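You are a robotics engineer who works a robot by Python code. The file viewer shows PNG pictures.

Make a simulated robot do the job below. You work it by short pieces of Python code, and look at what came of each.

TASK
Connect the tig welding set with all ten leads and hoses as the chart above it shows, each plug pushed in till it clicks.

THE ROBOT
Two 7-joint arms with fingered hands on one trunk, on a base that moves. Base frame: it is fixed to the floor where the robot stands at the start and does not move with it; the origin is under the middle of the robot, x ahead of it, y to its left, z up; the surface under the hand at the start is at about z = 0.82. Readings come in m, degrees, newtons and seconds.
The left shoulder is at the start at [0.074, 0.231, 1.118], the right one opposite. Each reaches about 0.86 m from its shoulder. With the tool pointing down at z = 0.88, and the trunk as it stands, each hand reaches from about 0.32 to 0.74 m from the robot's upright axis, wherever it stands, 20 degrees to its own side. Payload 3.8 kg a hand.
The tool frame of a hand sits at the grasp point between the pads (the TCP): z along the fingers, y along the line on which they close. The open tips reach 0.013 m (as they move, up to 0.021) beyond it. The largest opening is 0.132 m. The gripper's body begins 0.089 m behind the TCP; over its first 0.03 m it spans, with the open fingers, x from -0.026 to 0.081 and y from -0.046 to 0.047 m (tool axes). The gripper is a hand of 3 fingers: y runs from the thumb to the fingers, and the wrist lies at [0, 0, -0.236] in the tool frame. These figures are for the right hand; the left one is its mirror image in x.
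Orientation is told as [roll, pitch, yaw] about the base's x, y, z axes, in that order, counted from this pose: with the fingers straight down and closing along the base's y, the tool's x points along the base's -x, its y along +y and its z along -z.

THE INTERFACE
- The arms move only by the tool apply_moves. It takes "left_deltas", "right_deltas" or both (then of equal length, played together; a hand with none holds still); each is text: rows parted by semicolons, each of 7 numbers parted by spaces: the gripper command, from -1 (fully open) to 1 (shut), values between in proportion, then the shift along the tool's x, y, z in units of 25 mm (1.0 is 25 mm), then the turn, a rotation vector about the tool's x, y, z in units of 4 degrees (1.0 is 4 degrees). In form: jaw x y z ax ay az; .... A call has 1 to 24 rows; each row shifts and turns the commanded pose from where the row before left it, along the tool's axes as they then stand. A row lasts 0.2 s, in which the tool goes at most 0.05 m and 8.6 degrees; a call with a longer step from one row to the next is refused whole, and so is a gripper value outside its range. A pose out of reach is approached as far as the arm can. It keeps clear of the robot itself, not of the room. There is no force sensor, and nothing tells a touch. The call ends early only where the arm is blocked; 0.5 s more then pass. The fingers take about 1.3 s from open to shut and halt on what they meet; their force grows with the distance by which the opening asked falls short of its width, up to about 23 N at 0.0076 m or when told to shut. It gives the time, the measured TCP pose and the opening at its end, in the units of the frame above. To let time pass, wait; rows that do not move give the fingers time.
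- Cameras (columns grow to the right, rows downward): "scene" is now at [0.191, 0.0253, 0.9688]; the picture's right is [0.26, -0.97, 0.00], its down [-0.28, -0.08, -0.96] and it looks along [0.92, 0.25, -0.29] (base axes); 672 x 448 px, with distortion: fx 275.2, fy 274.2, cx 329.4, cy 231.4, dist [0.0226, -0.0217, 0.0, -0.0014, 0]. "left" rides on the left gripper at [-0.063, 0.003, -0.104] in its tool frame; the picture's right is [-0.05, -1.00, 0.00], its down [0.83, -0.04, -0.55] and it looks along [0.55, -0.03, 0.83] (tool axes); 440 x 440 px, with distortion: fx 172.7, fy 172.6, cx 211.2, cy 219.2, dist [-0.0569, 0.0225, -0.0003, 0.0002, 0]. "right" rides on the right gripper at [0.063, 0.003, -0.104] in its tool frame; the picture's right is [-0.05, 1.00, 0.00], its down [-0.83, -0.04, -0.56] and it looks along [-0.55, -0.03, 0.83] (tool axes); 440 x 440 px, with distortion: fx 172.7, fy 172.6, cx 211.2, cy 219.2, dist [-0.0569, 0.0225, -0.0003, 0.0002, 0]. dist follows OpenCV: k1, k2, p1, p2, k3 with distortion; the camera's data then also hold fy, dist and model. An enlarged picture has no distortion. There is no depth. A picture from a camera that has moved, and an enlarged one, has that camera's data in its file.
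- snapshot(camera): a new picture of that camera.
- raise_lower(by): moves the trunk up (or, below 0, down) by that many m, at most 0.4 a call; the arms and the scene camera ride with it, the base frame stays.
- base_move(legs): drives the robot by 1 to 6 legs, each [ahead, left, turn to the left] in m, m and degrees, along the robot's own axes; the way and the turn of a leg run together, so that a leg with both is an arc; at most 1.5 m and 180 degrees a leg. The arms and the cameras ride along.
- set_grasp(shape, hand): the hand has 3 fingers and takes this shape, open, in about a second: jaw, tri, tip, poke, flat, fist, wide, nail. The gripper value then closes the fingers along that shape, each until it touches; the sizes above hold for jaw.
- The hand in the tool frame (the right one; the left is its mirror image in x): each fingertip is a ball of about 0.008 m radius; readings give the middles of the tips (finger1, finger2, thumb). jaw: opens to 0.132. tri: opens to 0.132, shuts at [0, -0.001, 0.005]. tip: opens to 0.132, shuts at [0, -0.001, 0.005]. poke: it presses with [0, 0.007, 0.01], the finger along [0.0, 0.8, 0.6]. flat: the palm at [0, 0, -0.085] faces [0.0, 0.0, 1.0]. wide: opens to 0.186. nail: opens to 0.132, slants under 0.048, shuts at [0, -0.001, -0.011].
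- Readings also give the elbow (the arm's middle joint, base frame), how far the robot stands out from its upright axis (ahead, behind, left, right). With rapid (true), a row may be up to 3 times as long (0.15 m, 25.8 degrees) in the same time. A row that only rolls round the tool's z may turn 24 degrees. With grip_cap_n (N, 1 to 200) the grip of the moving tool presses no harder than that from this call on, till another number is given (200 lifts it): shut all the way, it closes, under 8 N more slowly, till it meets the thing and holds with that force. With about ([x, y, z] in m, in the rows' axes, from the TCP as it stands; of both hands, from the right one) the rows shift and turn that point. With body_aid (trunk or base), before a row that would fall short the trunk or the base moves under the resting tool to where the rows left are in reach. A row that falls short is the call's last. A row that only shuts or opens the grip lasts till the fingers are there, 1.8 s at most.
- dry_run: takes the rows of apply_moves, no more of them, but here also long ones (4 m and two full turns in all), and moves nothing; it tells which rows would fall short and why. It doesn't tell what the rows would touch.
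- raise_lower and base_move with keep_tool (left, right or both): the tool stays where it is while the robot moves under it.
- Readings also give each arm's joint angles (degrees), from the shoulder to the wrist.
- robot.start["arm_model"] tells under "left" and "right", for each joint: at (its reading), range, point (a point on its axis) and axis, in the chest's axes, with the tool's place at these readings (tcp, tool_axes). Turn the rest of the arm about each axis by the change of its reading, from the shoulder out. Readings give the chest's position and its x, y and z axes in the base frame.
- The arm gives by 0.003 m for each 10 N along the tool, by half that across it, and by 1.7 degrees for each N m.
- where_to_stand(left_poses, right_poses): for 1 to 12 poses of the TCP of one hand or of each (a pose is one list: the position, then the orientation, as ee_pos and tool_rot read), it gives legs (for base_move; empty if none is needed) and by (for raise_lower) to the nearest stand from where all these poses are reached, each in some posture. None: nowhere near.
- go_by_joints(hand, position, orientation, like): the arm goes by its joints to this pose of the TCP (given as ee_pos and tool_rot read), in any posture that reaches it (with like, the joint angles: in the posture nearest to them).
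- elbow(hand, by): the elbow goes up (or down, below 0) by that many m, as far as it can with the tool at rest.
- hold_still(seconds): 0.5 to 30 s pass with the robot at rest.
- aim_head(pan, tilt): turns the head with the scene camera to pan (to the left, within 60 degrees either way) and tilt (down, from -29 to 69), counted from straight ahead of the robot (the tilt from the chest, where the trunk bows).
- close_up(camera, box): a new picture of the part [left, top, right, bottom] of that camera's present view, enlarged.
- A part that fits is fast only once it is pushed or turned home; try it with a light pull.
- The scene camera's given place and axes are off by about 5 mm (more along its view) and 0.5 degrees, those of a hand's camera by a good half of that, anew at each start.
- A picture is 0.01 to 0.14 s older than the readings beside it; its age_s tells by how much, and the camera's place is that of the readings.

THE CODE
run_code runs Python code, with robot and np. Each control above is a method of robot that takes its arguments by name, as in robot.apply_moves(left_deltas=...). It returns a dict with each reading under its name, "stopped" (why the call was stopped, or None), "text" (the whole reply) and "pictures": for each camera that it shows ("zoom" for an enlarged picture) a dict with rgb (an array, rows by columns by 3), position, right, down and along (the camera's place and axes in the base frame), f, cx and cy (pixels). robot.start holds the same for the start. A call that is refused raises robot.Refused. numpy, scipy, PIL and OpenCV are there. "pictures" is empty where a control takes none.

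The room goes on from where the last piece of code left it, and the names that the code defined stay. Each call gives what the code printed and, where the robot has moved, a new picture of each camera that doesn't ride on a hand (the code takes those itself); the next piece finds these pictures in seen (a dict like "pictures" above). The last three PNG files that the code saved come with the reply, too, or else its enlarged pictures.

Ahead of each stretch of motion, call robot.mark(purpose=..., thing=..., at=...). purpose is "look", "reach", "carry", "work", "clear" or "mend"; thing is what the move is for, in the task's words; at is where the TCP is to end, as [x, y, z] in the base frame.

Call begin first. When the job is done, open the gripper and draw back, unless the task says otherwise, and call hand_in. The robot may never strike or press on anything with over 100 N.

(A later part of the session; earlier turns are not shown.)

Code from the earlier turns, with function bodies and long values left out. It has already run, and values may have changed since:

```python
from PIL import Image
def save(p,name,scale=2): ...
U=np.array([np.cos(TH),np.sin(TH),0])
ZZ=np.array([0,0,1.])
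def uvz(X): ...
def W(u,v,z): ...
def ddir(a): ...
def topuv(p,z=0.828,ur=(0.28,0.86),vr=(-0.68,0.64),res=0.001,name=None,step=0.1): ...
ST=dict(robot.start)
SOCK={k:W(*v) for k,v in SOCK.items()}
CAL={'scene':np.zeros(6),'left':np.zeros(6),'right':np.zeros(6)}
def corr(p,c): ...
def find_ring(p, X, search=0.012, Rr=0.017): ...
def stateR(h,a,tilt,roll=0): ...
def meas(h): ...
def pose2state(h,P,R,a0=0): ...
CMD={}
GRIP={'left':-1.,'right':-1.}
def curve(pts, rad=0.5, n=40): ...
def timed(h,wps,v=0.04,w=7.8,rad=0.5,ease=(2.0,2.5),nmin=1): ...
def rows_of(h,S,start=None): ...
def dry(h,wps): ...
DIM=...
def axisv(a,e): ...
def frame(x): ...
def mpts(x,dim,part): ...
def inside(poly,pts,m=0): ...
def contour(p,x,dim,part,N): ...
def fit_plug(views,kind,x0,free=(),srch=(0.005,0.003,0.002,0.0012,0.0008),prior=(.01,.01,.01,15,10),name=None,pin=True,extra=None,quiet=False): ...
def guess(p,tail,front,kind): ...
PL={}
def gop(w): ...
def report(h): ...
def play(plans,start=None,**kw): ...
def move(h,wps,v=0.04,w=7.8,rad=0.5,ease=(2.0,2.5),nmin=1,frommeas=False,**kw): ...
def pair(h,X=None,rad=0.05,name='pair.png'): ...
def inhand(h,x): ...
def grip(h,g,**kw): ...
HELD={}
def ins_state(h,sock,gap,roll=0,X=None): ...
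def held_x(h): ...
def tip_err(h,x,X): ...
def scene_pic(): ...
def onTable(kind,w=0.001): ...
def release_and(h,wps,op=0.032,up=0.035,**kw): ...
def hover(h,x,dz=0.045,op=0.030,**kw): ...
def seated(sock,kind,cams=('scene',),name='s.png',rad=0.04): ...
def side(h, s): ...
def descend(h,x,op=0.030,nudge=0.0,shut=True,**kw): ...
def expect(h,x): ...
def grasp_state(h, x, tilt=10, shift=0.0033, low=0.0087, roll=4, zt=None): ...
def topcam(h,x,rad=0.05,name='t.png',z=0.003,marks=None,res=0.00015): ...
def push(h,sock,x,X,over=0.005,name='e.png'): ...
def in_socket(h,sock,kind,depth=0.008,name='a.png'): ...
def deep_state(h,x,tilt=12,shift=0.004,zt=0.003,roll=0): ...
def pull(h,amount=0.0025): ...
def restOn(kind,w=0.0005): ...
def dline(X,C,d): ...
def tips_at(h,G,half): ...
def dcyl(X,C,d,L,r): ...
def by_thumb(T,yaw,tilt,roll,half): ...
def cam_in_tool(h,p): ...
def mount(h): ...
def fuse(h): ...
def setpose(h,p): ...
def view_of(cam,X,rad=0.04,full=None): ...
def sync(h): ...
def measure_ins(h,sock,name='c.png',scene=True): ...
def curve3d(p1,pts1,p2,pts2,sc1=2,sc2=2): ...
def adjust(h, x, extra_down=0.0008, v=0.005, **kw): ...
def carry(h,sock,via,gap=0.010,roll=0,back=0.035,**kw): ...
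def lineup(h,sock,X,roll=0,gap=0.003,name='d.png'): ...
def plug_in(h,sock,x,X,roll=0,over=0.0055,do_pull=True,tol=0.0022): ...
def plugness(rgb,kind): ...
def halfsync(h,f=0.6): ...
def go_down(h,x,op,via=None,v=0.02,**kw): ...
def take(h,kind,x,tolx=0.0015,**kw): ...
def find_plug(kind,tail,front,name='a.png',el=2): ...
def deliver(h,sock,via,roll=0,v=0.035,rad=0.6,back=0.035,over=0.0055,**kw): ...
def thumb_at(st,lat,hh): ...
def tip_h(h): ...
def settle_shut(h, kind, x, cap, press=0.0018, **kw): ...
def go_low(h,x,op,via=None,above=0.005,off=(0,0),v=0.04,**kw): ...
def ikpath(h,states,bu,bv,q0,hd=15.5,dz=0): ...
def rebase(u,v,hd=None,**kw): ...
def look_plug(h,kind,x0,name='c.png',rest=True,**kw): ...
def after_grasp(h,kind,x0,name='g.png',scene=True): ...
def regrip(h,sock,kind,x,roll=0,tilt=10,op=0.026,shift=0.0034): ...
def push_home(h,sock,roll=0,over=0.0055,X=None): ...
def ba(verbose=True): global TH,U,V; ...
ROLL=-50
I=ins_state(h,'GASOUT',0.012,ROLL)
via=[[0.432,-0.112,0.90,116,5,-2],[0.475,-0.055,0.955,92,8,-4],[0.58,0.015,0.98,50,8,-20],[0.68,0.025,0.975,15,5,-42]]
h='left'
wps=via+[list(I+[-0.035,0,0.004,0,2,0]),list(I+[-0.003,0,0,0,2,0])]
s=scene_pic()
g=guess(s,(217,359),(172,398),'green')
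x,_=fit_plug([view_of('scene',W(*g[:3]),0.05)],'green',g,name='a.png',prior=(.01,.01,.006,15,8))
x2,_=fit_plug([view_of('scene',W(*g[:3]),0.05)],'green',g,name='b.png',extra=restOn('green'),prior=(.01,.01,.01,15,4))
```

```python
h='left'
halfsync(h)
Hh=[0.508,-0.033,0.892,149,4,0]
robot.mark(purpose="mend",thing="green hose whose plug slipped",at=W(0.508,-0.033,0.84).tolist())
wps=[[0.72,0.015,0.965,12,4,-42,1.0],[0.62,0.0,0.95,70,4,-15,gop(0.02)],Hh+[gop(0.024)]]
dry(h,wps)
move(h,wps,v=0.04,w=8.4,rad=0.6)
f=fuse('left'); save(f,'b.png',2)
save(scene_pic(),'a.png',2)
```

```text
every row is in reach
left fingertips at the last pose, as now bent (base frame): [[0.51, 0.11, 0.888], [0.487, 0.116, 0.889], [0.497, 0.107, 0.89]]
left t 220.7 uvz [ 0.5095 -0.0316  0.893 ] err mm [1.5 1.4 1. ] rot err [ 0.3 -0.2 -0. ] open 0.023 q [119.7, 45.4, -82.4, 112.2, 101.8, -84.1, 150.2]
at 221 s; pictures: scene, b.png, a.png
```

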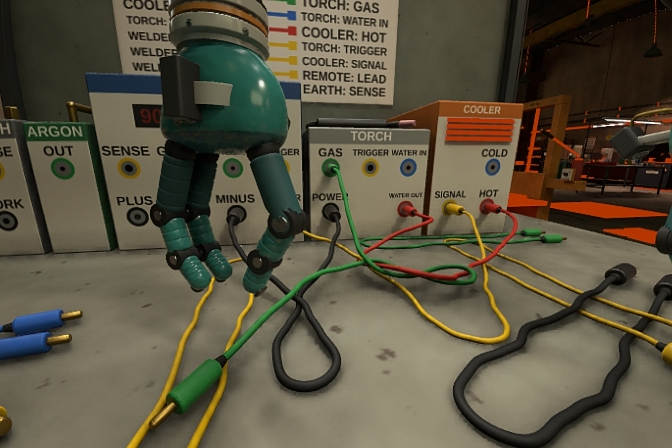

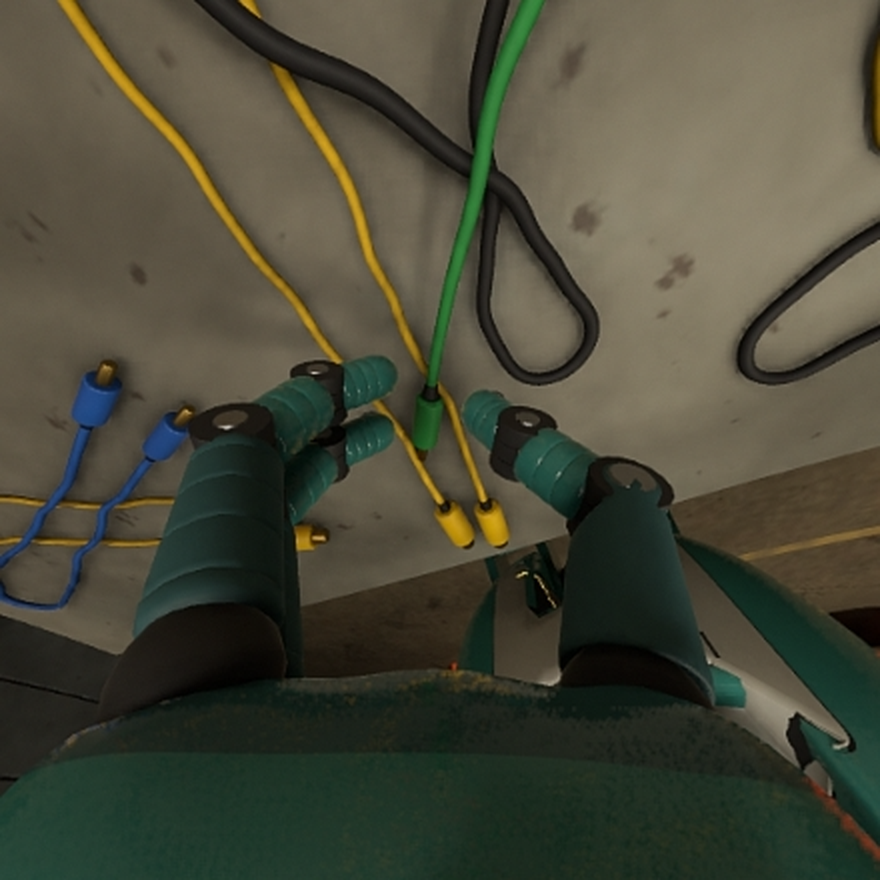

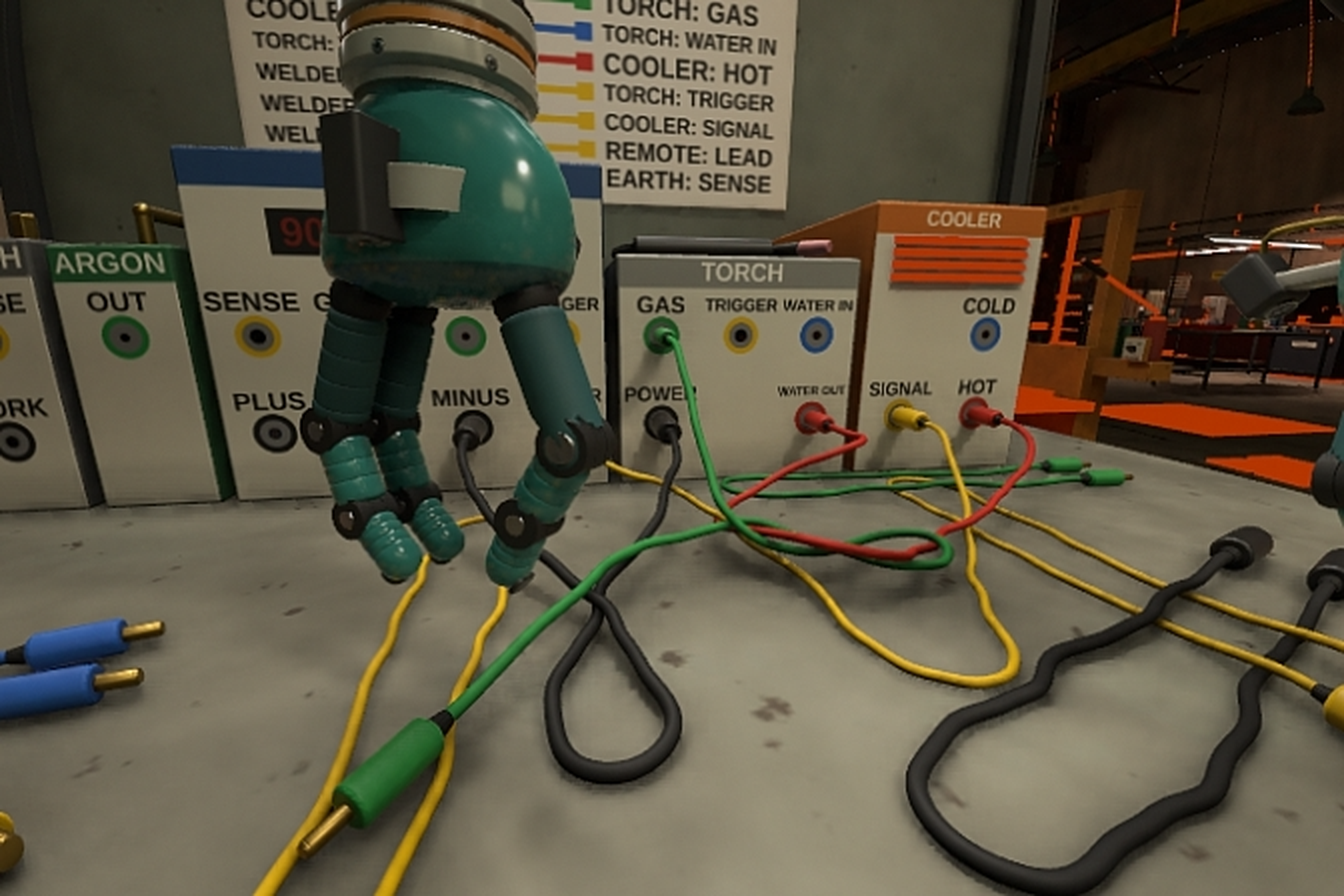

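```python
h='left'
x=look_plug(h,'green',PL['g2'],rest=False,prior=(.01,.01,.006,15,8)); PL['g2']=x
s=scene_pic(); f=corr(fuse('left'),CAL['left'])
def greenline(p,axis=0):
    a=p['rgb'].astype(int); m=(a[...,1]>a[...,0]+35)&(a[...,1]>a[...,2]+25); return m
C=W(0.51,-0.035,0.835)
ps=view_of('scene',C,0.06); pl=view_of('left',C,0.06)
ms,ml=greenline(ps),greenline(pl)
Image.fromarray(np.hstack([np.pad(ps['rgb'],((0,max(0,pl['rgb'].shape[0]-ps['rgb'].shape[0])),(0,0),(0,0))),np.pad(pl['rgb'],((0,max(0,ps['rgb'].shape[0]-pl['rgb'].shape[0])),(0,0),(0,0)))])).save('a.png')
def centre(m,wmax):
    out=[]
    for r in range(0,m.shape[0],4):
        c=np.nonzero(m[r])[0]
        if len(c)>3 and c[-1]-c[0]<wmax: out.append([(c[0]+c[-1])/2,r,c[-1]-c[0]+1])
    return np.array(out)
cs,cl=centre(ms,45),centre(ml,40); print(len(cs),len(cl))
o=curve3d(pl,cl[::4,:2],ps,cs[:,:2],1,1)
for a,b in zip(o,cl[::4]): print(a.round(4),b, round(b[2]/pl['f']*np.linalg.norm(W(*a[:3])-pl['position'])*1000,1))
```

```text
green uvz [ 0.4687 -0.0085  0.8298] yaw,el [147.   -3.4] n [91, 13, 5, 0] inl 0.93 offs [[-0.0, 0.0], [0.3, 0.6]] dim 
in tool [42.3 -2.2 66.1] [0.991 0.034 0.129]
74 94
[ 0.5558 -0.0722  0.8414  0.0001] [279.   0.  27.] 7.2
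[ 0.5535 -0.0702  0.8409  0.0001] [274.5  16.   28. ] 7.4
[ 0.5511 -0.0682  0.8405  0.0002] [270.  32.  27.] 7.2
[ 0.5486 -0.066   0.8401  0.0001] [265.5  48.   26. ] 7.0
[ 0.5461 -0.0637  0.8396  0.0001] [260.5  64.   26. ] 7.0
[ 0.5434 -0.0615  0.8394  0.0001] [256.5  80.   26. ] 7.0
[ 0.5406 -0.0592  0.8388  0.0001] [252.  96.  25.] 6.8
[ 0.5378 -0.0567  0.8382  0.    ] [247.5 112.   24. ] 6.6
[ 0.5348 -0.0543  0.8379  0.0001] [243.5 128.   24. ] 6.6
[ 0.5315 -0.0518  0.837   0.0001] [240. 144.  23.] 6.4
[ 0.5282 -0.0492  0.8362  0.    ] [236. 160.  23.] 6.5
[ 0.5246 -0.0465  0.8352  0.0001] [232.5 176.   22. ] 6.3
[ 0.5209 -0.0439  0.8345  0.0001] [229.5 192.   22. ] 6.4
[ 0.5171 -0.041   0.8335  0.0001] [226. 208.  21.] 6.2
[ 0.5129 -0.0381  0.8325  0.    ] [223. 224.  21.] 6.3
[ 0.5087 -0.035   0.8315  0.0001] [219.5 240.   20. ] 6.1
[ 0.5043 -0.032   0.8308  0.0001] [217. 256.  19.] 5.8
[ 0.4997 -0.0287  0.83    0.0001] [214. 272.  19.] 5.9
[ 0.4939 -0.0252  0.8273  0.0001] [212. 288.  17.] 5.5
[ 0.4904 -0.0229  0.8301  0.    ] [210.5 304.   16. ] 5.1
[ 0.478  -0.0152  0.8331  0.    ] [206.5 348.   40. ] 13.2
[ 0.4606 -0.0046  0.8227  0.0005] [202. 380.  39.] 14.1
[ 0.4575 -0.002   0.8271  0.0047] [199.5 396.   40. ] 14.4
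[0.4544 0.0004 0.8316 0.0086] [197.5 412.   34. ] 12.2
at 221 s; pictures: c.png, a.png
```

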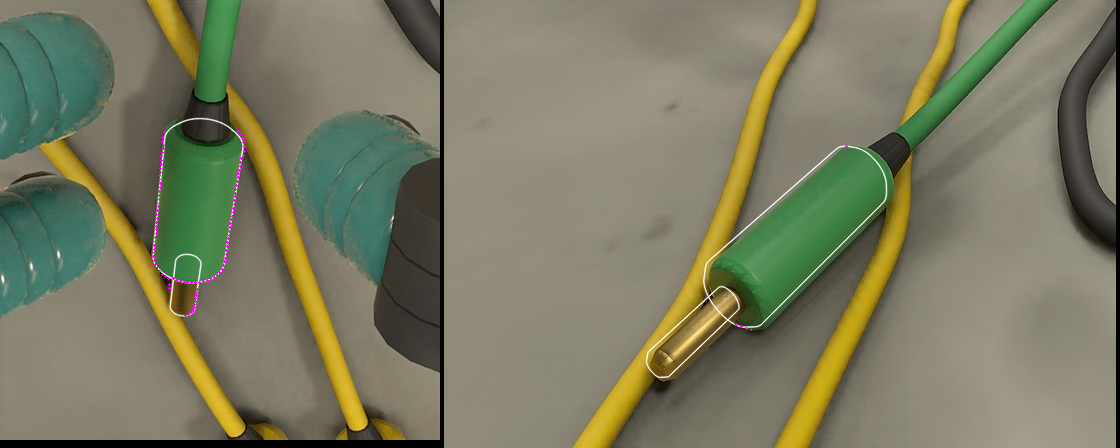

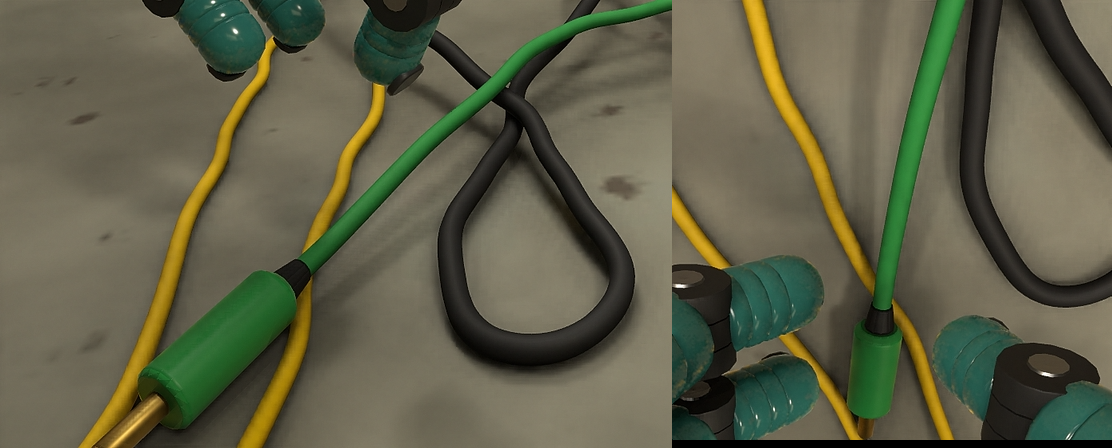

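```python
h='left'
def hose_state(M,yaw,tilt,roll):
    R=stateR(h,yaw,tilt,roll); return np.r_[uvz(W(*M)-R@np.array([0,0,0.0045])),yaw,tilt,roll]
G=hose_state([0.523,-0.0455,0.8335],143,-3,0); print(G)
topcam(h,np.array([0.51,-0.04,0.83]),rad=0.06,marks=(G,0.012),z=0.004,res=0.00015)
print(uvz(tips_at(h,G,0.014)) if False else np.array([uvz(t) for t in tips_at(h,G,0.014)]).round(4))
```

```text
[  0.5228  -0.0454   0.838  143.      -3.       0.    ]
[[ 0.5218 -0.0271  0.8324]
 [ 0.5411 -0.0416  0.8336]
 [ 0.5146 -0.0567  0.834 ]]
at 221 s; pictures: t.png
```

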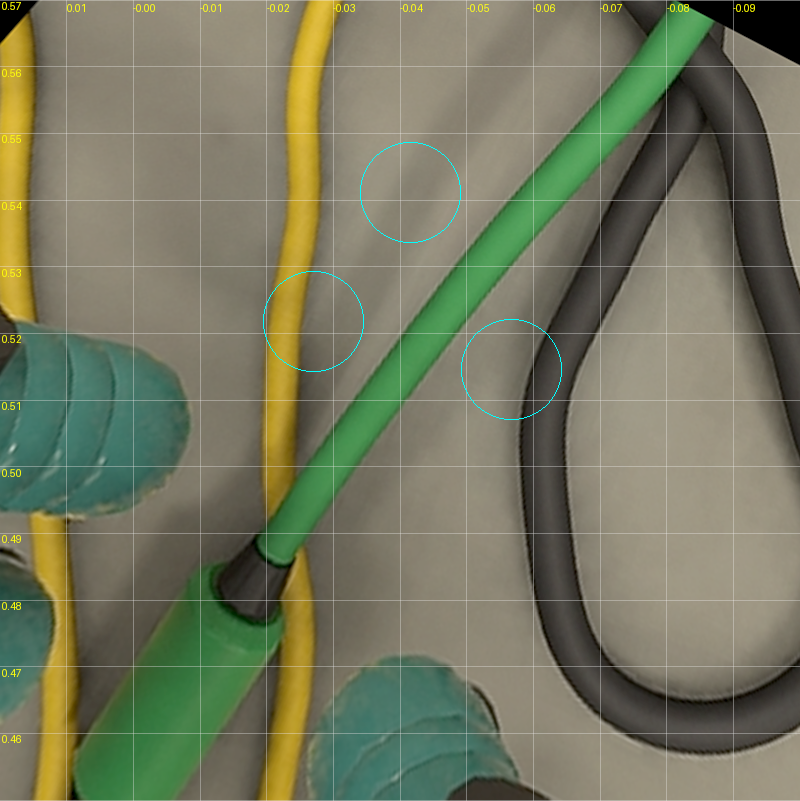

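```python
h='left'
G=hose_state([0.522,-0.0448,0.8328],143,-6,0)
halfsync(h)
robot.mark(purpose="mend",thing="green hose behind its plug",at=W(*G[:3]).tolist())
move(h,[list(G+[0,0,0.025,0,0,0])+[gop(0.013)],list(G)+[gop(0.012)]],v=0.015,w=4,ease=(1.5,3))
print(ST['left_fingertips'],tip_h(h))
C=W(0.51,-0.035,0.835)
def two(C,rad,cams=('left','scene'),name='a.png'):
    ims=[view_of(c,C,rad)['rgb'] for c in cams]; Hm=max(i.shape[0] for i in ims)
    Image.fromarray(np.hstack([np.pad(i,((0,Hm-i.shape[0]),(0,4),(0,0))) for i in ims])).save(name)
two(C,0.05)
```

```text
left t 222.6 uvz [ 0.5217 -0.045   0.838 ] err mm [ 0.1 -0.5  0.7] rot err [ 0.  -0.3  0. ] open 0.0114 q [114.0, 45.3, -85.6, 117.5, 85.2, -75.3, 150.5]
[[-0.0124, 0.0133, 0.0065], [0.0118, 0.0131, 0.0042], [0.0001, -0.0153, 0.0038]] [0.0123 0.012  0.0136]
at 223 s; pictures: scene, a.png
```

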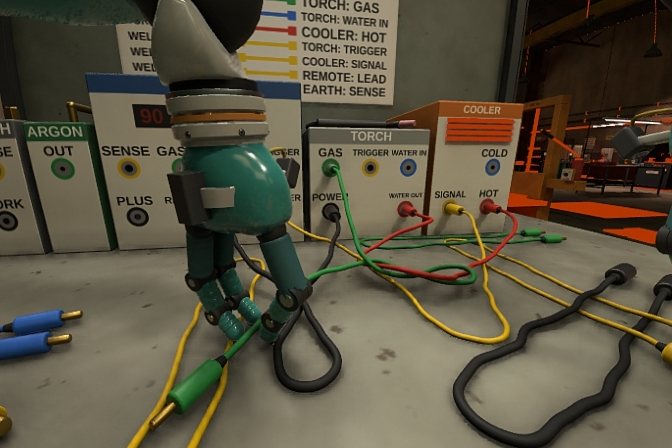

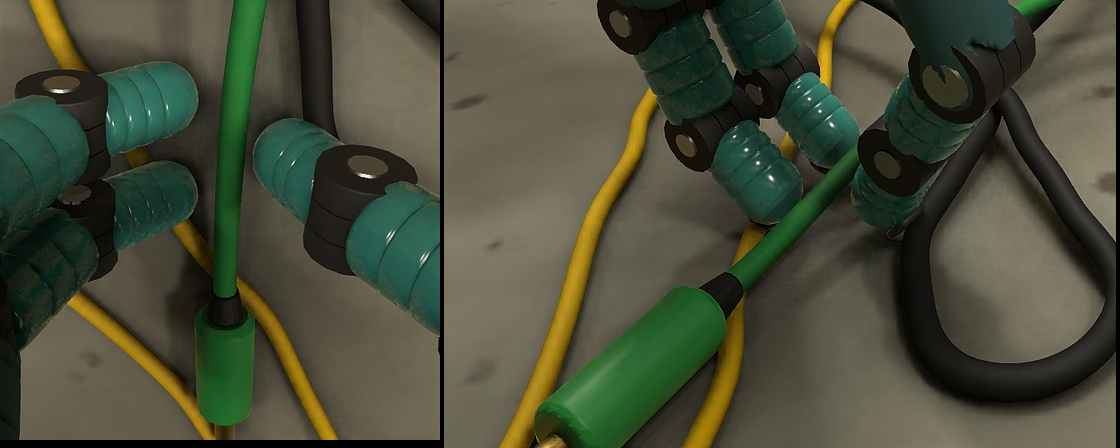

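```python
h='left'
b=CMD[h]+[0,0,-0.0015,0,0,0]
play({h:np.array([np.r_[b,GRIP[h]],np.r_[b,1.0]])},grip_cap_n=10)
print(ST['left_fingertips'],tip_h(h))
two(W(0.50,-0.03,0.835),0.055)
```

```text
left t 224.0 uvz [ 0.5219 -0.0445  0.8374] err mm [ 0.3 -0.   1.6] rot err [ 0.2 -0.3 -0.1] open 0.0 q [114.0, 45.1, -85.7, 117.3, 85.1, -75.5, 150.5]
[[-0.012, 0.009, 0.0073], [0.0119, 0.012, 0.0045], [-0.0007, -0.009, 0.0045]] [0.0109 0.0111 0.0124]
at 224 s; pictures: scene, a.png
```

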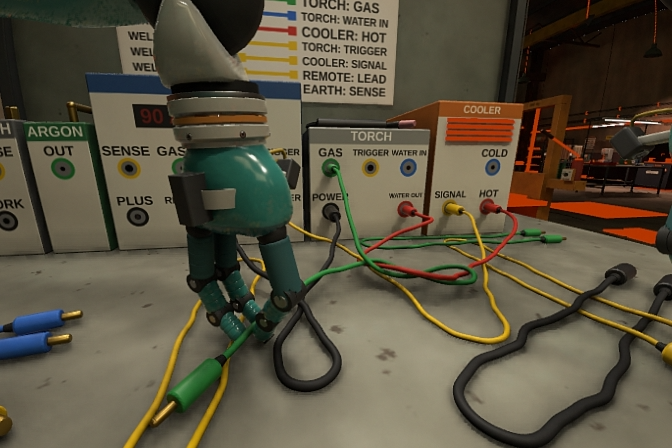

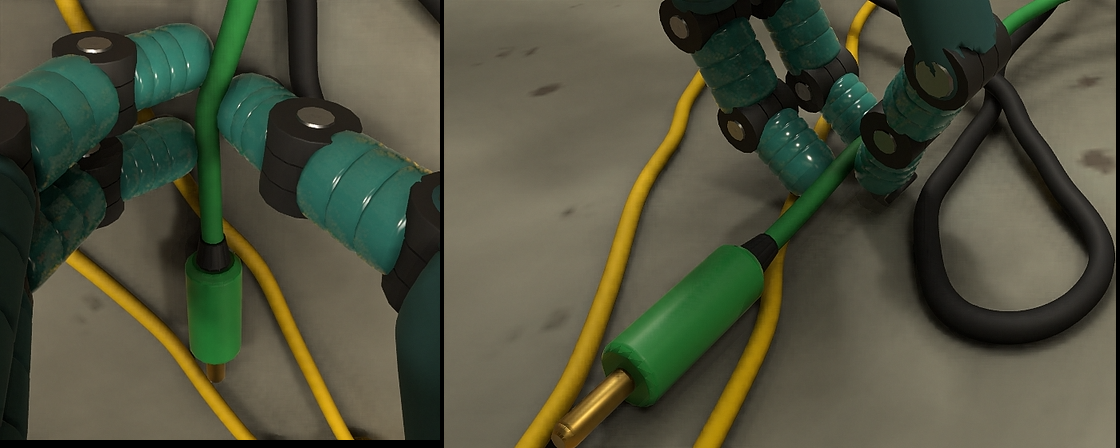

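```python
h='left'
robot.mark(purpose="carry",thing="green plug to welder GAS OUT",at=W(0.73,0.011,0.965).tolist())
move(h,[[0.52,-0.04,0.862,142,-2,0],[0.505,-0.005,0.895,136,4,0],[0.49,0.04,0.915,130,8,0]],v=0.015,w=4,rad=0.6,grip_cap_n=14)
print(ST['left_fingertips'])
P,R=meas(h); two(P+R@np.array([0.045,0,0.01]),0.07)
save(scene_pic(),'b.png',2)
```

```text
left t 226.9 uvz [0.489  0.0374 0.9135] err mm [-1.  -2.6 -1.5] rot err [ 0.1 -0.1  0.1] open 0.0 q [120.2, 56.0, -81.6, 120.4, 106.2, -88.7, 129.0]
[[-0.0121, 0.0088, 0.0061], [0.0116, 0.0092, 0.0051], [0.0007, -0.0082, 0.0042]]
at 227 s; pictures: scene, a.png, b.png
```

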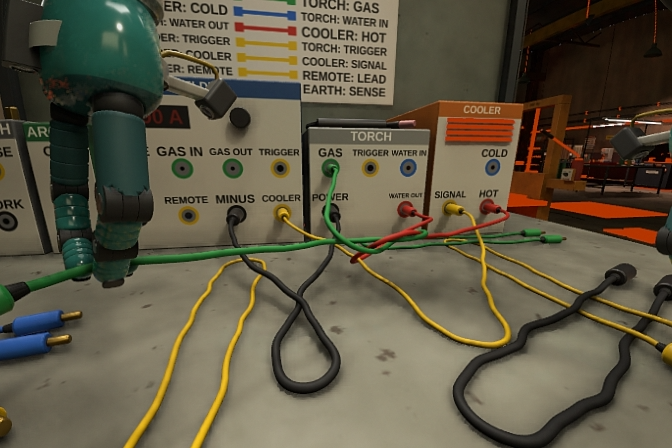

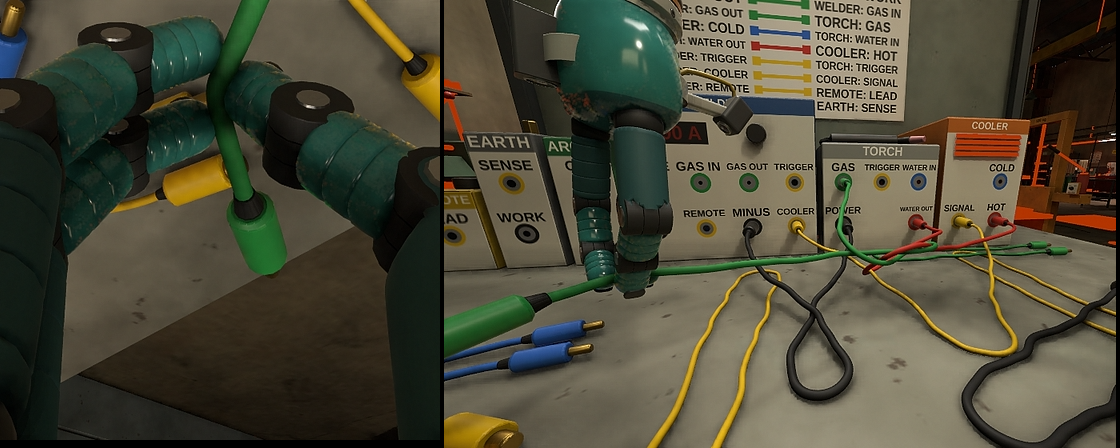

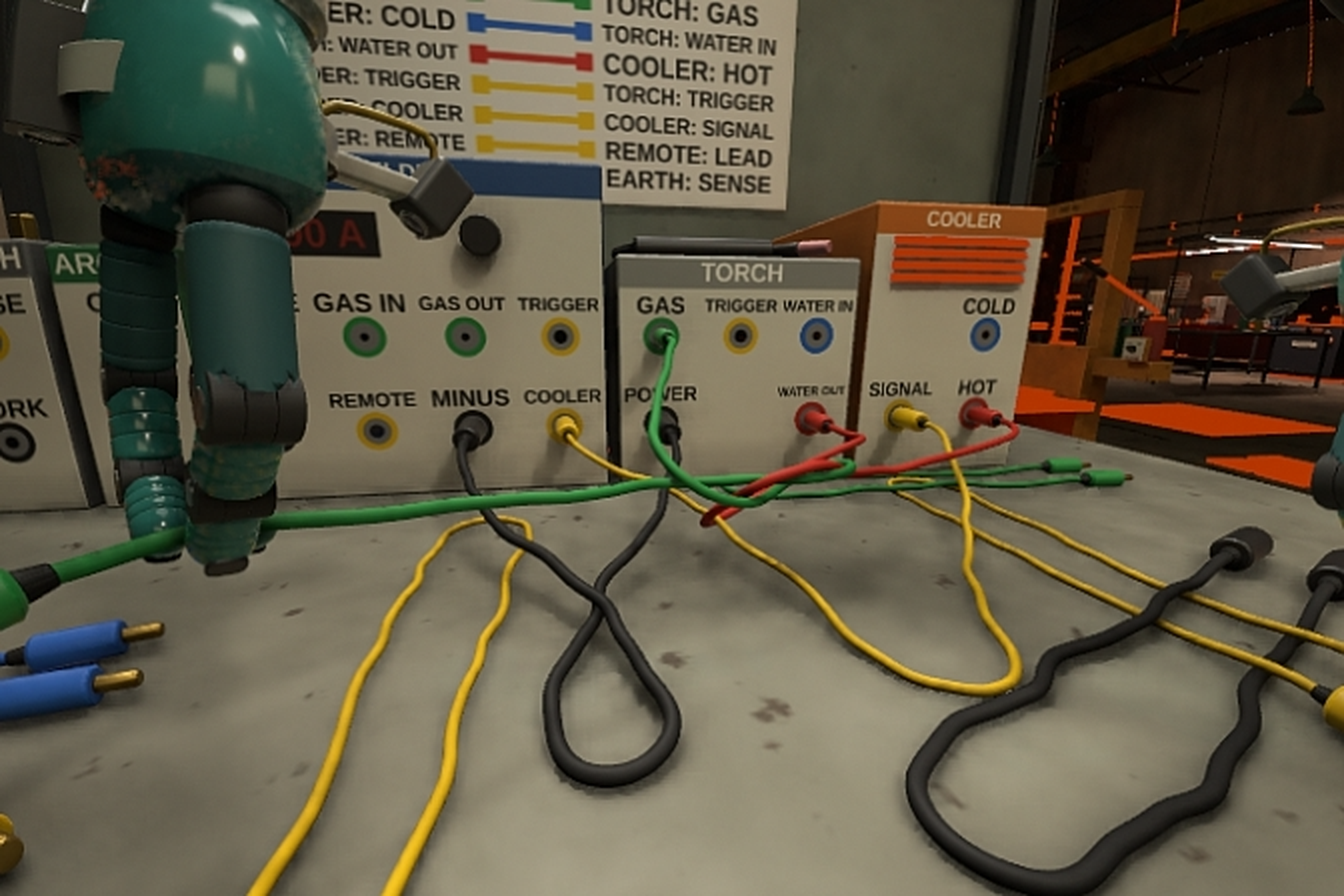

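```python
h='left'
P,R=meas(h); pl=view_of('left',P+R@np.array([0.06,-0.01,0.01]),0.04); save(pl,'a.png',2); print(pl['rgb'].shape)
best=[]
for L in (0.055,0.065):
  for zz in (0.004,0.012):
    c=np.array([L,-0.012,zz]); d=np.array([0.96,-0.25,0.12]); d/=np.linalg.norm(d); HELD[h]=('green',c,d)
    try:
        x,info=fit_plug([pl,view_of('scene',P+R@c,0.05)],'green',held_x(h),name='c%d.png'%len(best),prior=(.01,.01,.01,15,15)); best.append(x); print([a.round(4) for a in inhand(h,x)])
    except Exception as e: print(e)
```

```text
(440, 440, 3)
green uvz [0.4399 0.0735 0.9107] yaw,el [147.2  -7.4] n [90, 9, 38, 0] inl 0.99 offs [[0.0, -0.0], [0.1, 0.6]] dim 
[array([ 0.0582, -0.0151,  0.0107]), array([ 0.9201, -0.293 ,  0.26  ])]
green uvz [0.4397 0.0736 0.9105] yaw,el [147.2  -7.3] n [90, 9, 50, 0] inl 0.99 offs [[0.0, 0.0], [-0.2, 0.6]] dim 
[array([ 0.0584, -0.0152,  0.0109]), array([ 0.9204, -0.2935,  0.2584])]
green uvz [0.4358 0.0762 0.9095] yaw,el [147.4  -6.6] n [55, 0, 51, 0] inl 0.96 offs [[0.0, -0.0], [-0.6, 0.4]] dim 
[array([ 0.0627, -0.0165,  0.0125]), array([ 0.9234, -0.2956,  0.2449])]
green uvz [0.4396 0.0738 0.9104] yaw,el [147.3  -7.2] n [90, 9, 59, 0] inl 0.99 offs [[0.0, -0.0], [-0.3, 0.6]] dim 
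[array([ 0.0586, -0.0152,  0.011 ]), array([ 0.9208, -0.294 ,  0.2563])]
at 227 s; pictures: c1.png, c2.png, c3.png
```

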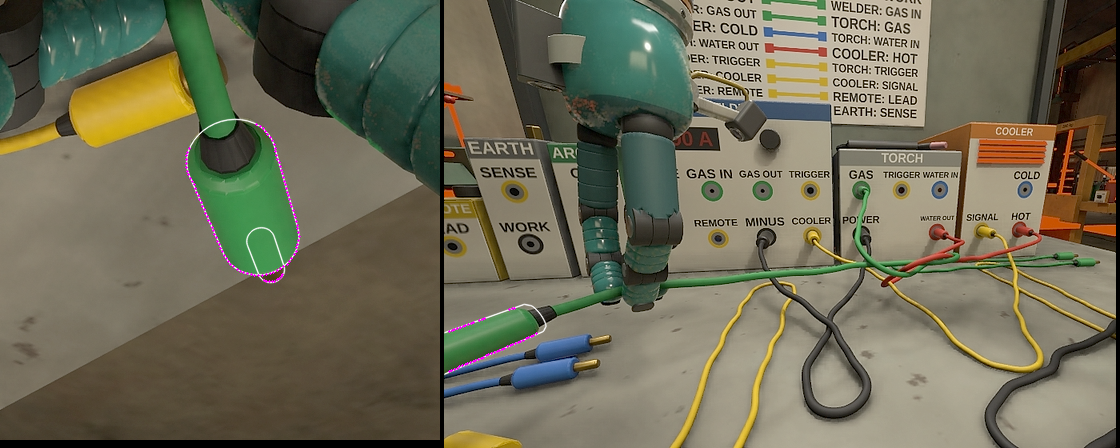

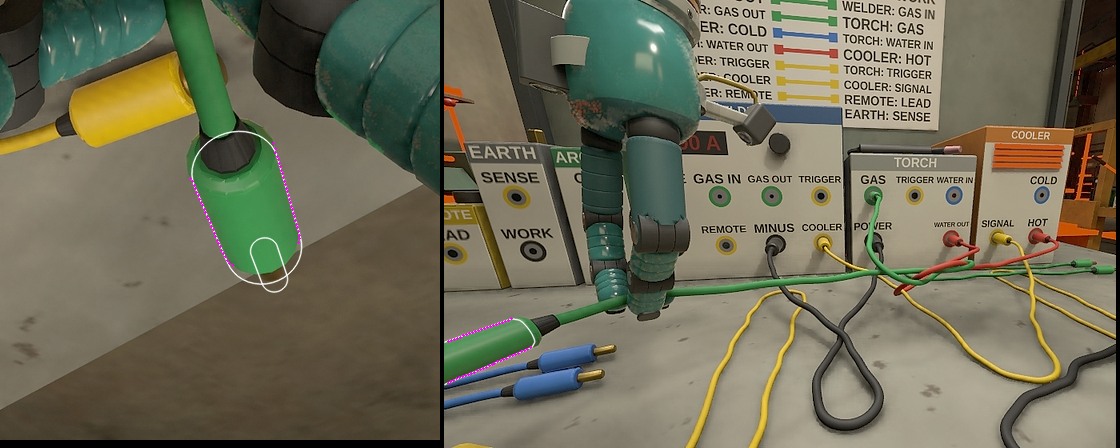

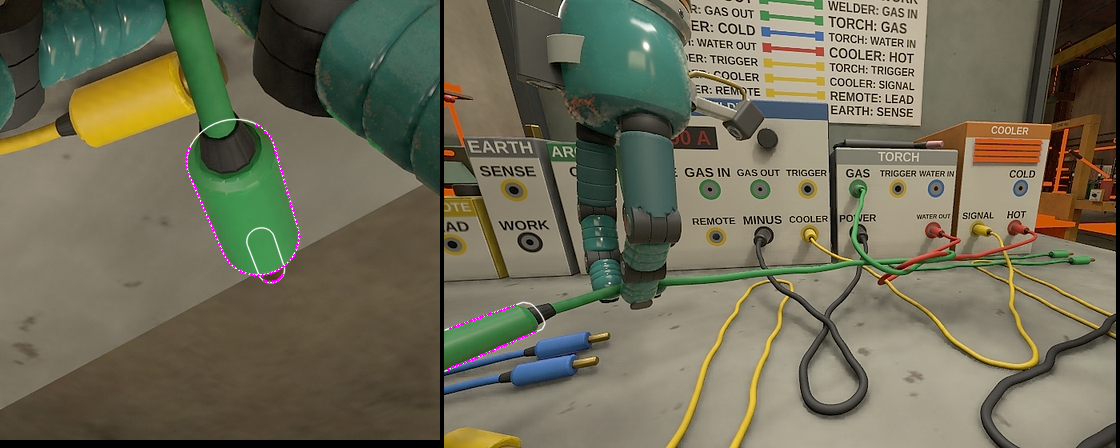

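```python
h='left'
HELD[h]=('green',*inhand(h,best[3])); ROLL=-25
I=ins_state(h,'GASOUT',0.018,ROLL); print(I)
wps=[[0.55,0.035,0.95,95,10,-5],[0.63,0.03,0.975,40,12,-15],list(I+[-0.025,0,0.004,8,0,0]),list(I)]
dry(h,wps)
robot.mark(purpose="carry",thing="green plug to welder GAS OUT",at=W(*I[:3]).tolist())
move(h,wps,v=0.025,w=6.5,rad=0.6,ease=(2.5,3))
print(ST['left_fingertips'])
fuse(h); x0=held_x(h)
vs=[view_of(h,W(*x0[:3])+0.015*U,0.04),view_of('scene',W(*x0[:3]),0.06)]
x,_=fit_plug(vs,'green',x0,name='c.png',prior=(.006,.01,.01,15,15),srch=(0.01,0.006,0.003,0.002,0.0012,0.0008)); print(inhand(h,x))
```

```text
[  0.6979   0.0099   0.9549 -18.9269  23.797  -25.    ]
every row is in reach
left fingertips at the last pose, as now bent (base frame): [[0.658, 0.193, 0.95], [0.68, 0.197, 0.96], [0.669, 0.211, 0.949]]
left t 232.9 uvz [0.6977 0.0093 0.9542] err mm [-0.2 -0.7 -0.7] rot err [-0.3 -0.   0.3] open 0.0 q [106.1, 64.3, -68.5, 98.7, 98.3, -59.1, -45.5]
[[-0.0121, 0.0088, 0.0061], [0.0116, 0.0092, 0.0051], [0.0007, -0.0082, 0.0042]]
green uvz [0.7584 0.0167 0.9575] yaw,el [ 9.6 -2.9] n [84, 13, 2, 0] inl 0.97 offs [[0.0, 0.0], [0.2, 0.1]] dim 
(array([ 0.0566, -0.022 ,  0.0096]), array([ 0.8672, -0.4494,  0.2144]))
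at 233 s; pictures: scene, c.png
```

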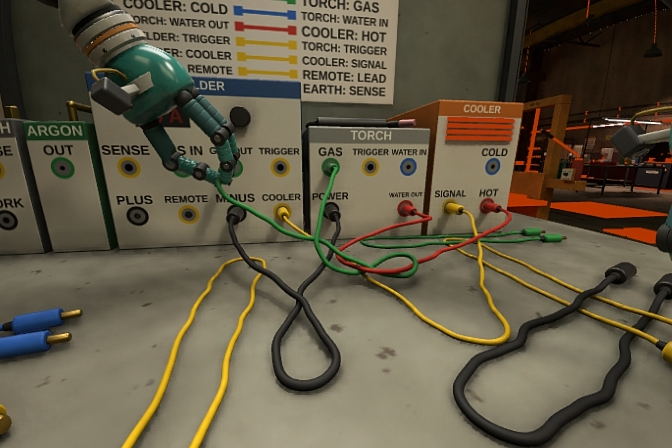

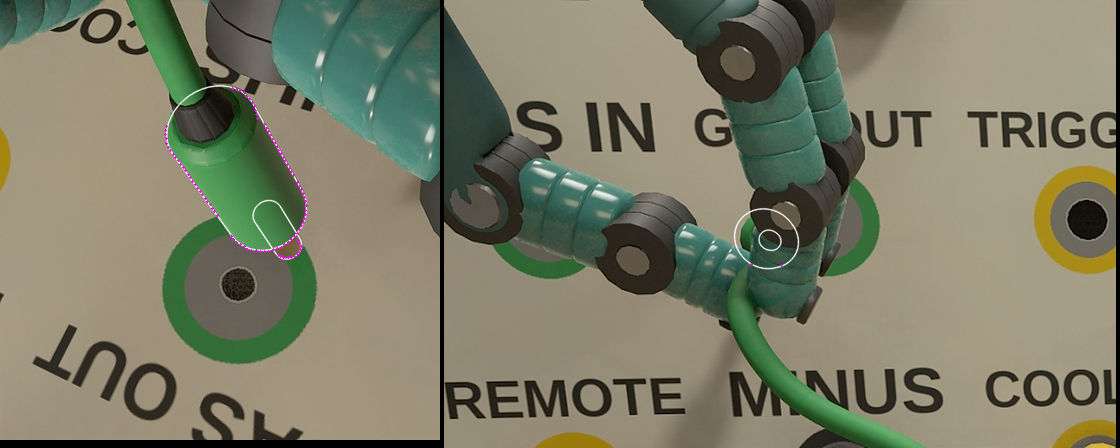

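```python
h='left'
HELD[h]=('green',*inhand(h,x))
def meas_far(h,sock,name='c.png'):
    fuse(h); x0=held_x(h); kind=HELD[h][0]; Lb,rb,Lp,rp=DIM[kind]
    vs=[view_of(h,W(*x0[:3])+0.012*U,0.036),view_of('scene',W(*x0[:3])+0.01*U,0.045)]
    x,_=fit_plug(vs,kind,x0,name=name,prior=(.004,.005,.005,10,10),srch=(0.005,0.003,0.002,0.0012,0.0008)); HELD[h]=(kind,*inhand(h,x))
    p=view_of(h,SOCK[sock],0.028); r=find_ring(p,SOCK[sock],0.005); X=SOCK[sock]
    if r and r[2]>=25 and abs(r[1]-0.0167)<0.0005:
        wq=0.6 if r[2]>=45 else 0.2; X=p['position']+(r[3]-p['position'])*(1+wq*(0.0167/r[1]-1))
    print('ring',None if r is None else (round(r[1]*1000,2),r[2]),'vs model',(uvz(X-SOCK[sock])*1000).round(1),'tip-socket',(tip_err(h,x,X)*1000).round(1),'in hand',(HELD[h][1]*1000).round(1),HELD[h][2].round(3))
    return x,X
x,X=meas_far(h,'GASOUT')
now=pose2state(h,*meas(h),a0=0); I=ins_state(h,'GASOUT',0.005,ROLL,X=X); print(I)
move(h,[CMD[h]+(I-now)],v=0.006,w=3,ease=(1,1.5))
x,X=meas_far(h,'GASOUT','d.png')
```

```text
green uvz [0.7581 0.0167 0.9576] yaw,el [ 9.5 -3. ] n [85, 13, 2, 0] inl 0.97 offs [[-0.0, 0.0], [-0.0, 0.1]] dim 
ring (np.float64(16.69), 55) vs model [ 0.   0.4 -0.3] tip-socket [-19.5  11.9  -4.4] in hand [ 56.4 -22.    9.4] [ 0.867 -0.449  0.215]
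[  0.7114   0.0131   0.9537 -29.7069  27.5133 -25.    ]
left t 234.6 uvz [0.711  0.0121 0.9539] err mm [-0.9 -1.1 -0.6] rot err [-0.2 -0.3  0.1] open 0.0 q [103.9, 63.2, -66.6, 92.9, 104.3, -59.0, -63.3]
green uvz [0.7717 0.0102 0.9613] yaw,el [0.3 0.4] n [82, 13, 0, 0] inl 0.95 offs [[0.0, -0.0], [0.0, 0.0]] dim 
ring (np.float64(16.75), 55) vs model [-0.3  1.3  0.3] tip-socket [-5.1 -0.4  0.5] in hand [ 56.4 -22.5   8.9] [ 0.865 -0.455  0.21 ]
at 235 s; pictures: scene, c.png, d.png
```

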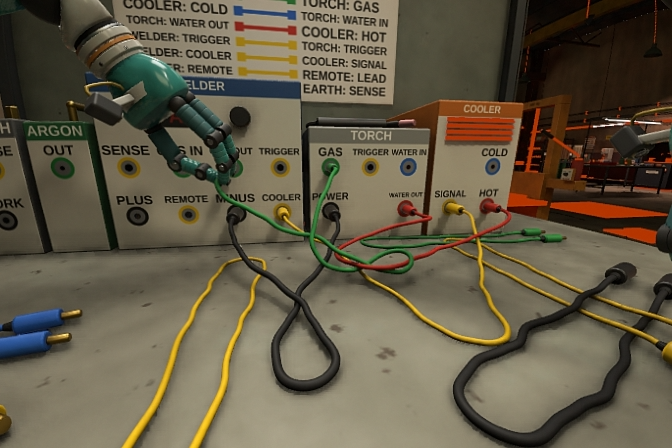

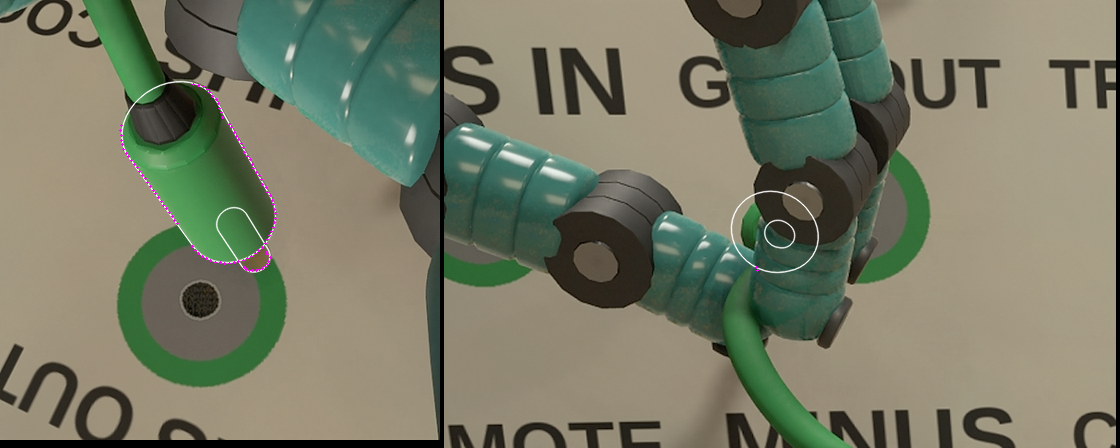

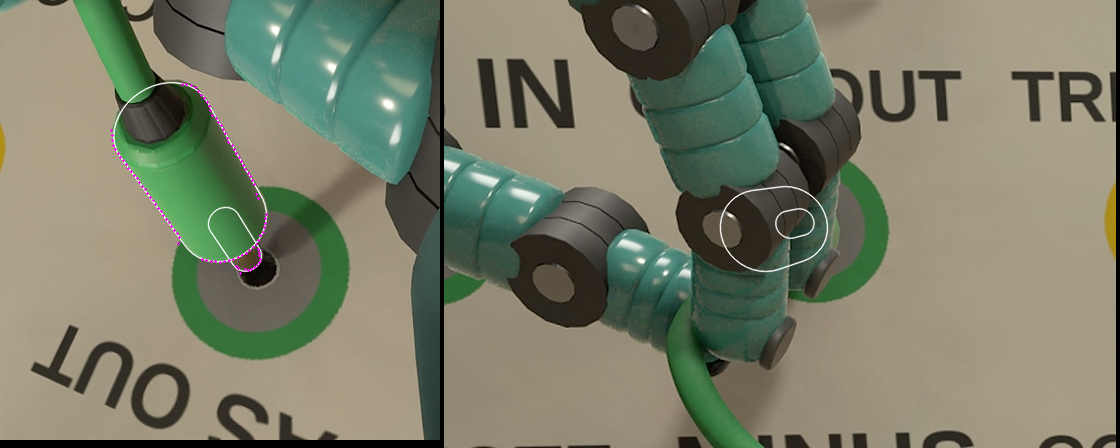

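```python
h='left'
e=tip_err(h,x,X); b=CMD[h]+[-e[0]+0.0095,-e[1],-e[2],0,0,0]
robot.mark(purpose="work",thing="green plug into welder GAS OUT",at=W(*b[:3]).tolist())
move(h,[b],v=0.003,ease=(1,1))
x,X=meas_far(h,'GASOUT','d.png')
```

```text
left t 236.1 uvz [0.724  0.0122 0.9532] err mm [-2.5 -1.3 -0.8] rot err [-0.3 -0.2 -0.1] open 0.0 q [103.9, 61.3, -66.3, 88.7, 105.0, -60.1, -66.0]
green uvz [0.786  0.0085 0.961 ] yaw,el [-6.2  1. ] n [35, 0, 7, 0] inl 0.88 offs [[0.0, 0.0], [0.4, 0.1]] dim 
ring (np.float64(16.77), 47) vs model [-0.4  1.  -0.6] tip-socket [ 9.1 -5.4  1.4] in hand [ 58.1 -20.9   8.8] [ 0.896 -0.361  0.258]
at 236 s; pictures: scene, d.png
```

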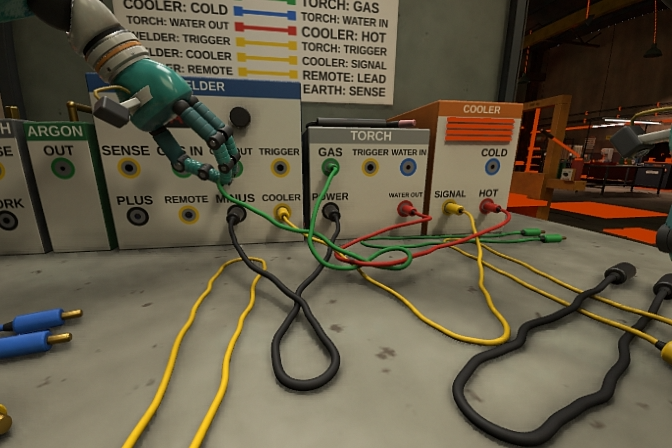

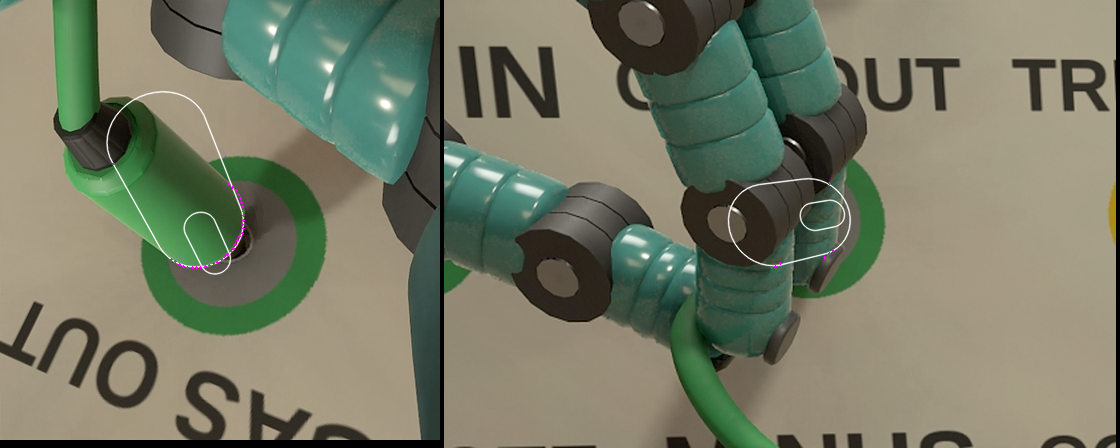

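```python
h='left'
p=view_of(h,SOCK['GASOUT']-0.025*U,0.036); save(p,'a.png',2)
for i,(dep,yaw,el) in enumerate([(0.001,15,5),(0.005,15,5),(0.003,20,0)]):
    d=ddir(yaw)*np.cos(np.radians(el))+ZZ*np.sin(np.radians(el)); C=X+U*dep-d*(0.0167+0.0144)
    x1,_=fit_plug([p],'green',np.r_[uvz(C),yaw,el],name='c%d.png'%min(i,1),prior=(.006,.006,.006,15,15),srch=(0.006,0.004,0.003,0.002,0.0012,0.0008)); print((tip_err(h,x1,X)*1000).round(1))
```

```text
green uvz [0.7803 0.0084 0.9647] yaw,el [ 6. -7.] n [81, 0] inl 0.98 offs [[0.0, 0.0]] dim 
[3.2 1.1 0.8]
green uvz [0.7805 0.0083 0.9646] yaw,el [ 6.2 -6.9] n [82, 0] inl 0.96 offs [[0.0, 0.0]] dim 
[3.4 1.1 0.7]
green uvz [0.7805 0.0083 0.9646] yaw,el [ 6.2 -6.9] n [82, 0] inl 0.96 offs [[0.0, 0.0]] dim 
[3.4 1.1 0.8]
at 236 s; pictures: a.png, c0.png, c1.png
```

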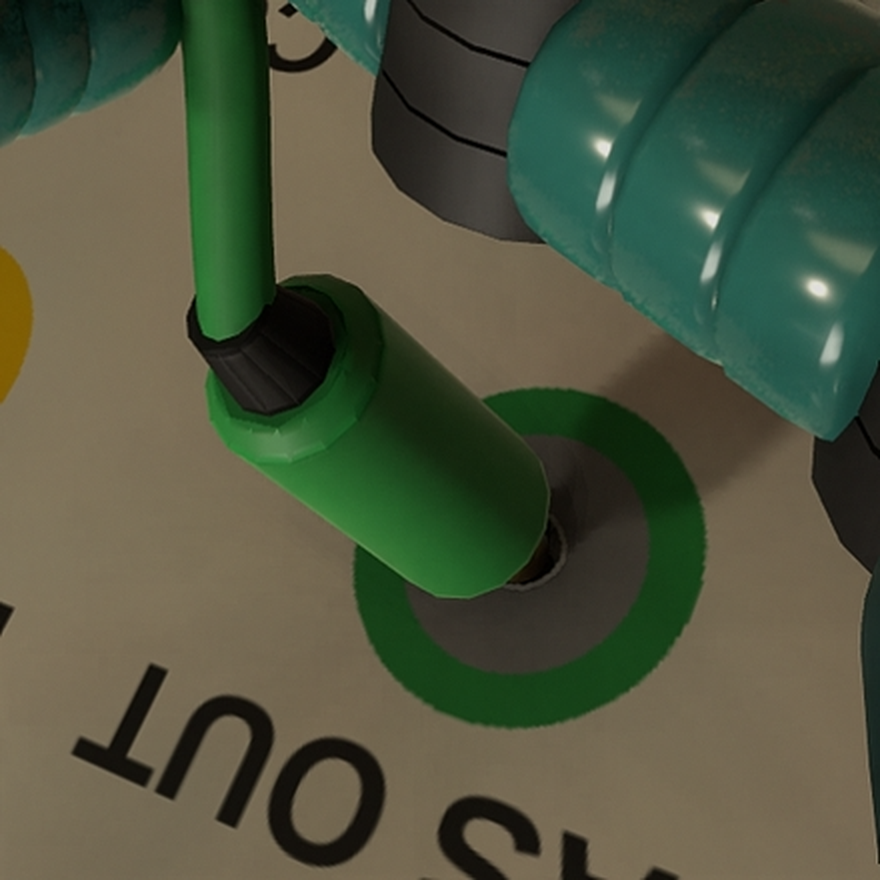

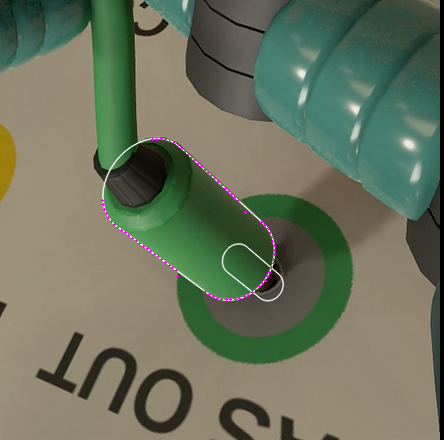

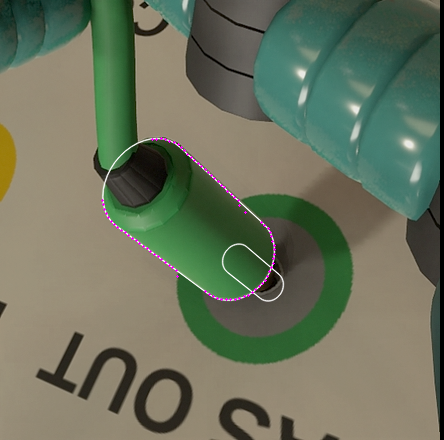

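```python
h='left'
x=x1
def refit(h,sock,x,X,name='d.png'):
    p=view_of(h,SOCK[sock]-0.022*U,0.036); out=[]
    r=find_ring(view_of(h,SOCK[sock],0.028),SOCK[sock],0.005)
    if r and r[2]>=25 and abs(r[1]-0.0167)<0.0005: X=p['position']+(r[3]-p['position'])*(1+0.4*(0.0167/r[1]-1))
    x,_=fit_plug([p],HELD[h][0],x,name=name,prior=(.006,.006,.006,15,15),srch=(0.008,0.006,0.004,0.003,0.002,0.0012,0.0008)); print('tip-socket',(tip_err(h,x,X)*1000).round(1),'ring',None if r is None else r[2]); return x,X
robot.mark(purpose="mend",thing="cocked green plug in welder GAS OUT",at=W(*(CMD[h][:3]+[-0.004,0.003,-0.003])).tolist())
move(h,[CMD[h]+[-0.005,0.004,-0.003,0,0,0]],v=0.003,ease=(1,1))
x0=np.r_[uvz(X+U*(0.0034-0.0311)),2,-2]
x,X=refit(h,'GASOUT',x0,X)
```

```text
left t 237.1 uvz [0.72   0.0161 0.9501] err mm [-1.5 -1.4 -0.9] rot err [-0.2 -0.3  0.1] open 0.0 q [103.3, 62.3, -66.1, 90.3, 104.7, -59.6, -65.6]
green uvz [0.7803 0.0121 0.9601] yaw,el [-0.9  2.6] n [78, 0] inl 0.99 offs [[0.0, 0.0]] dim 
tip-socket [3.4 1.2 1. ] ring 50
at 237 s; pictures: scene, d.png
```

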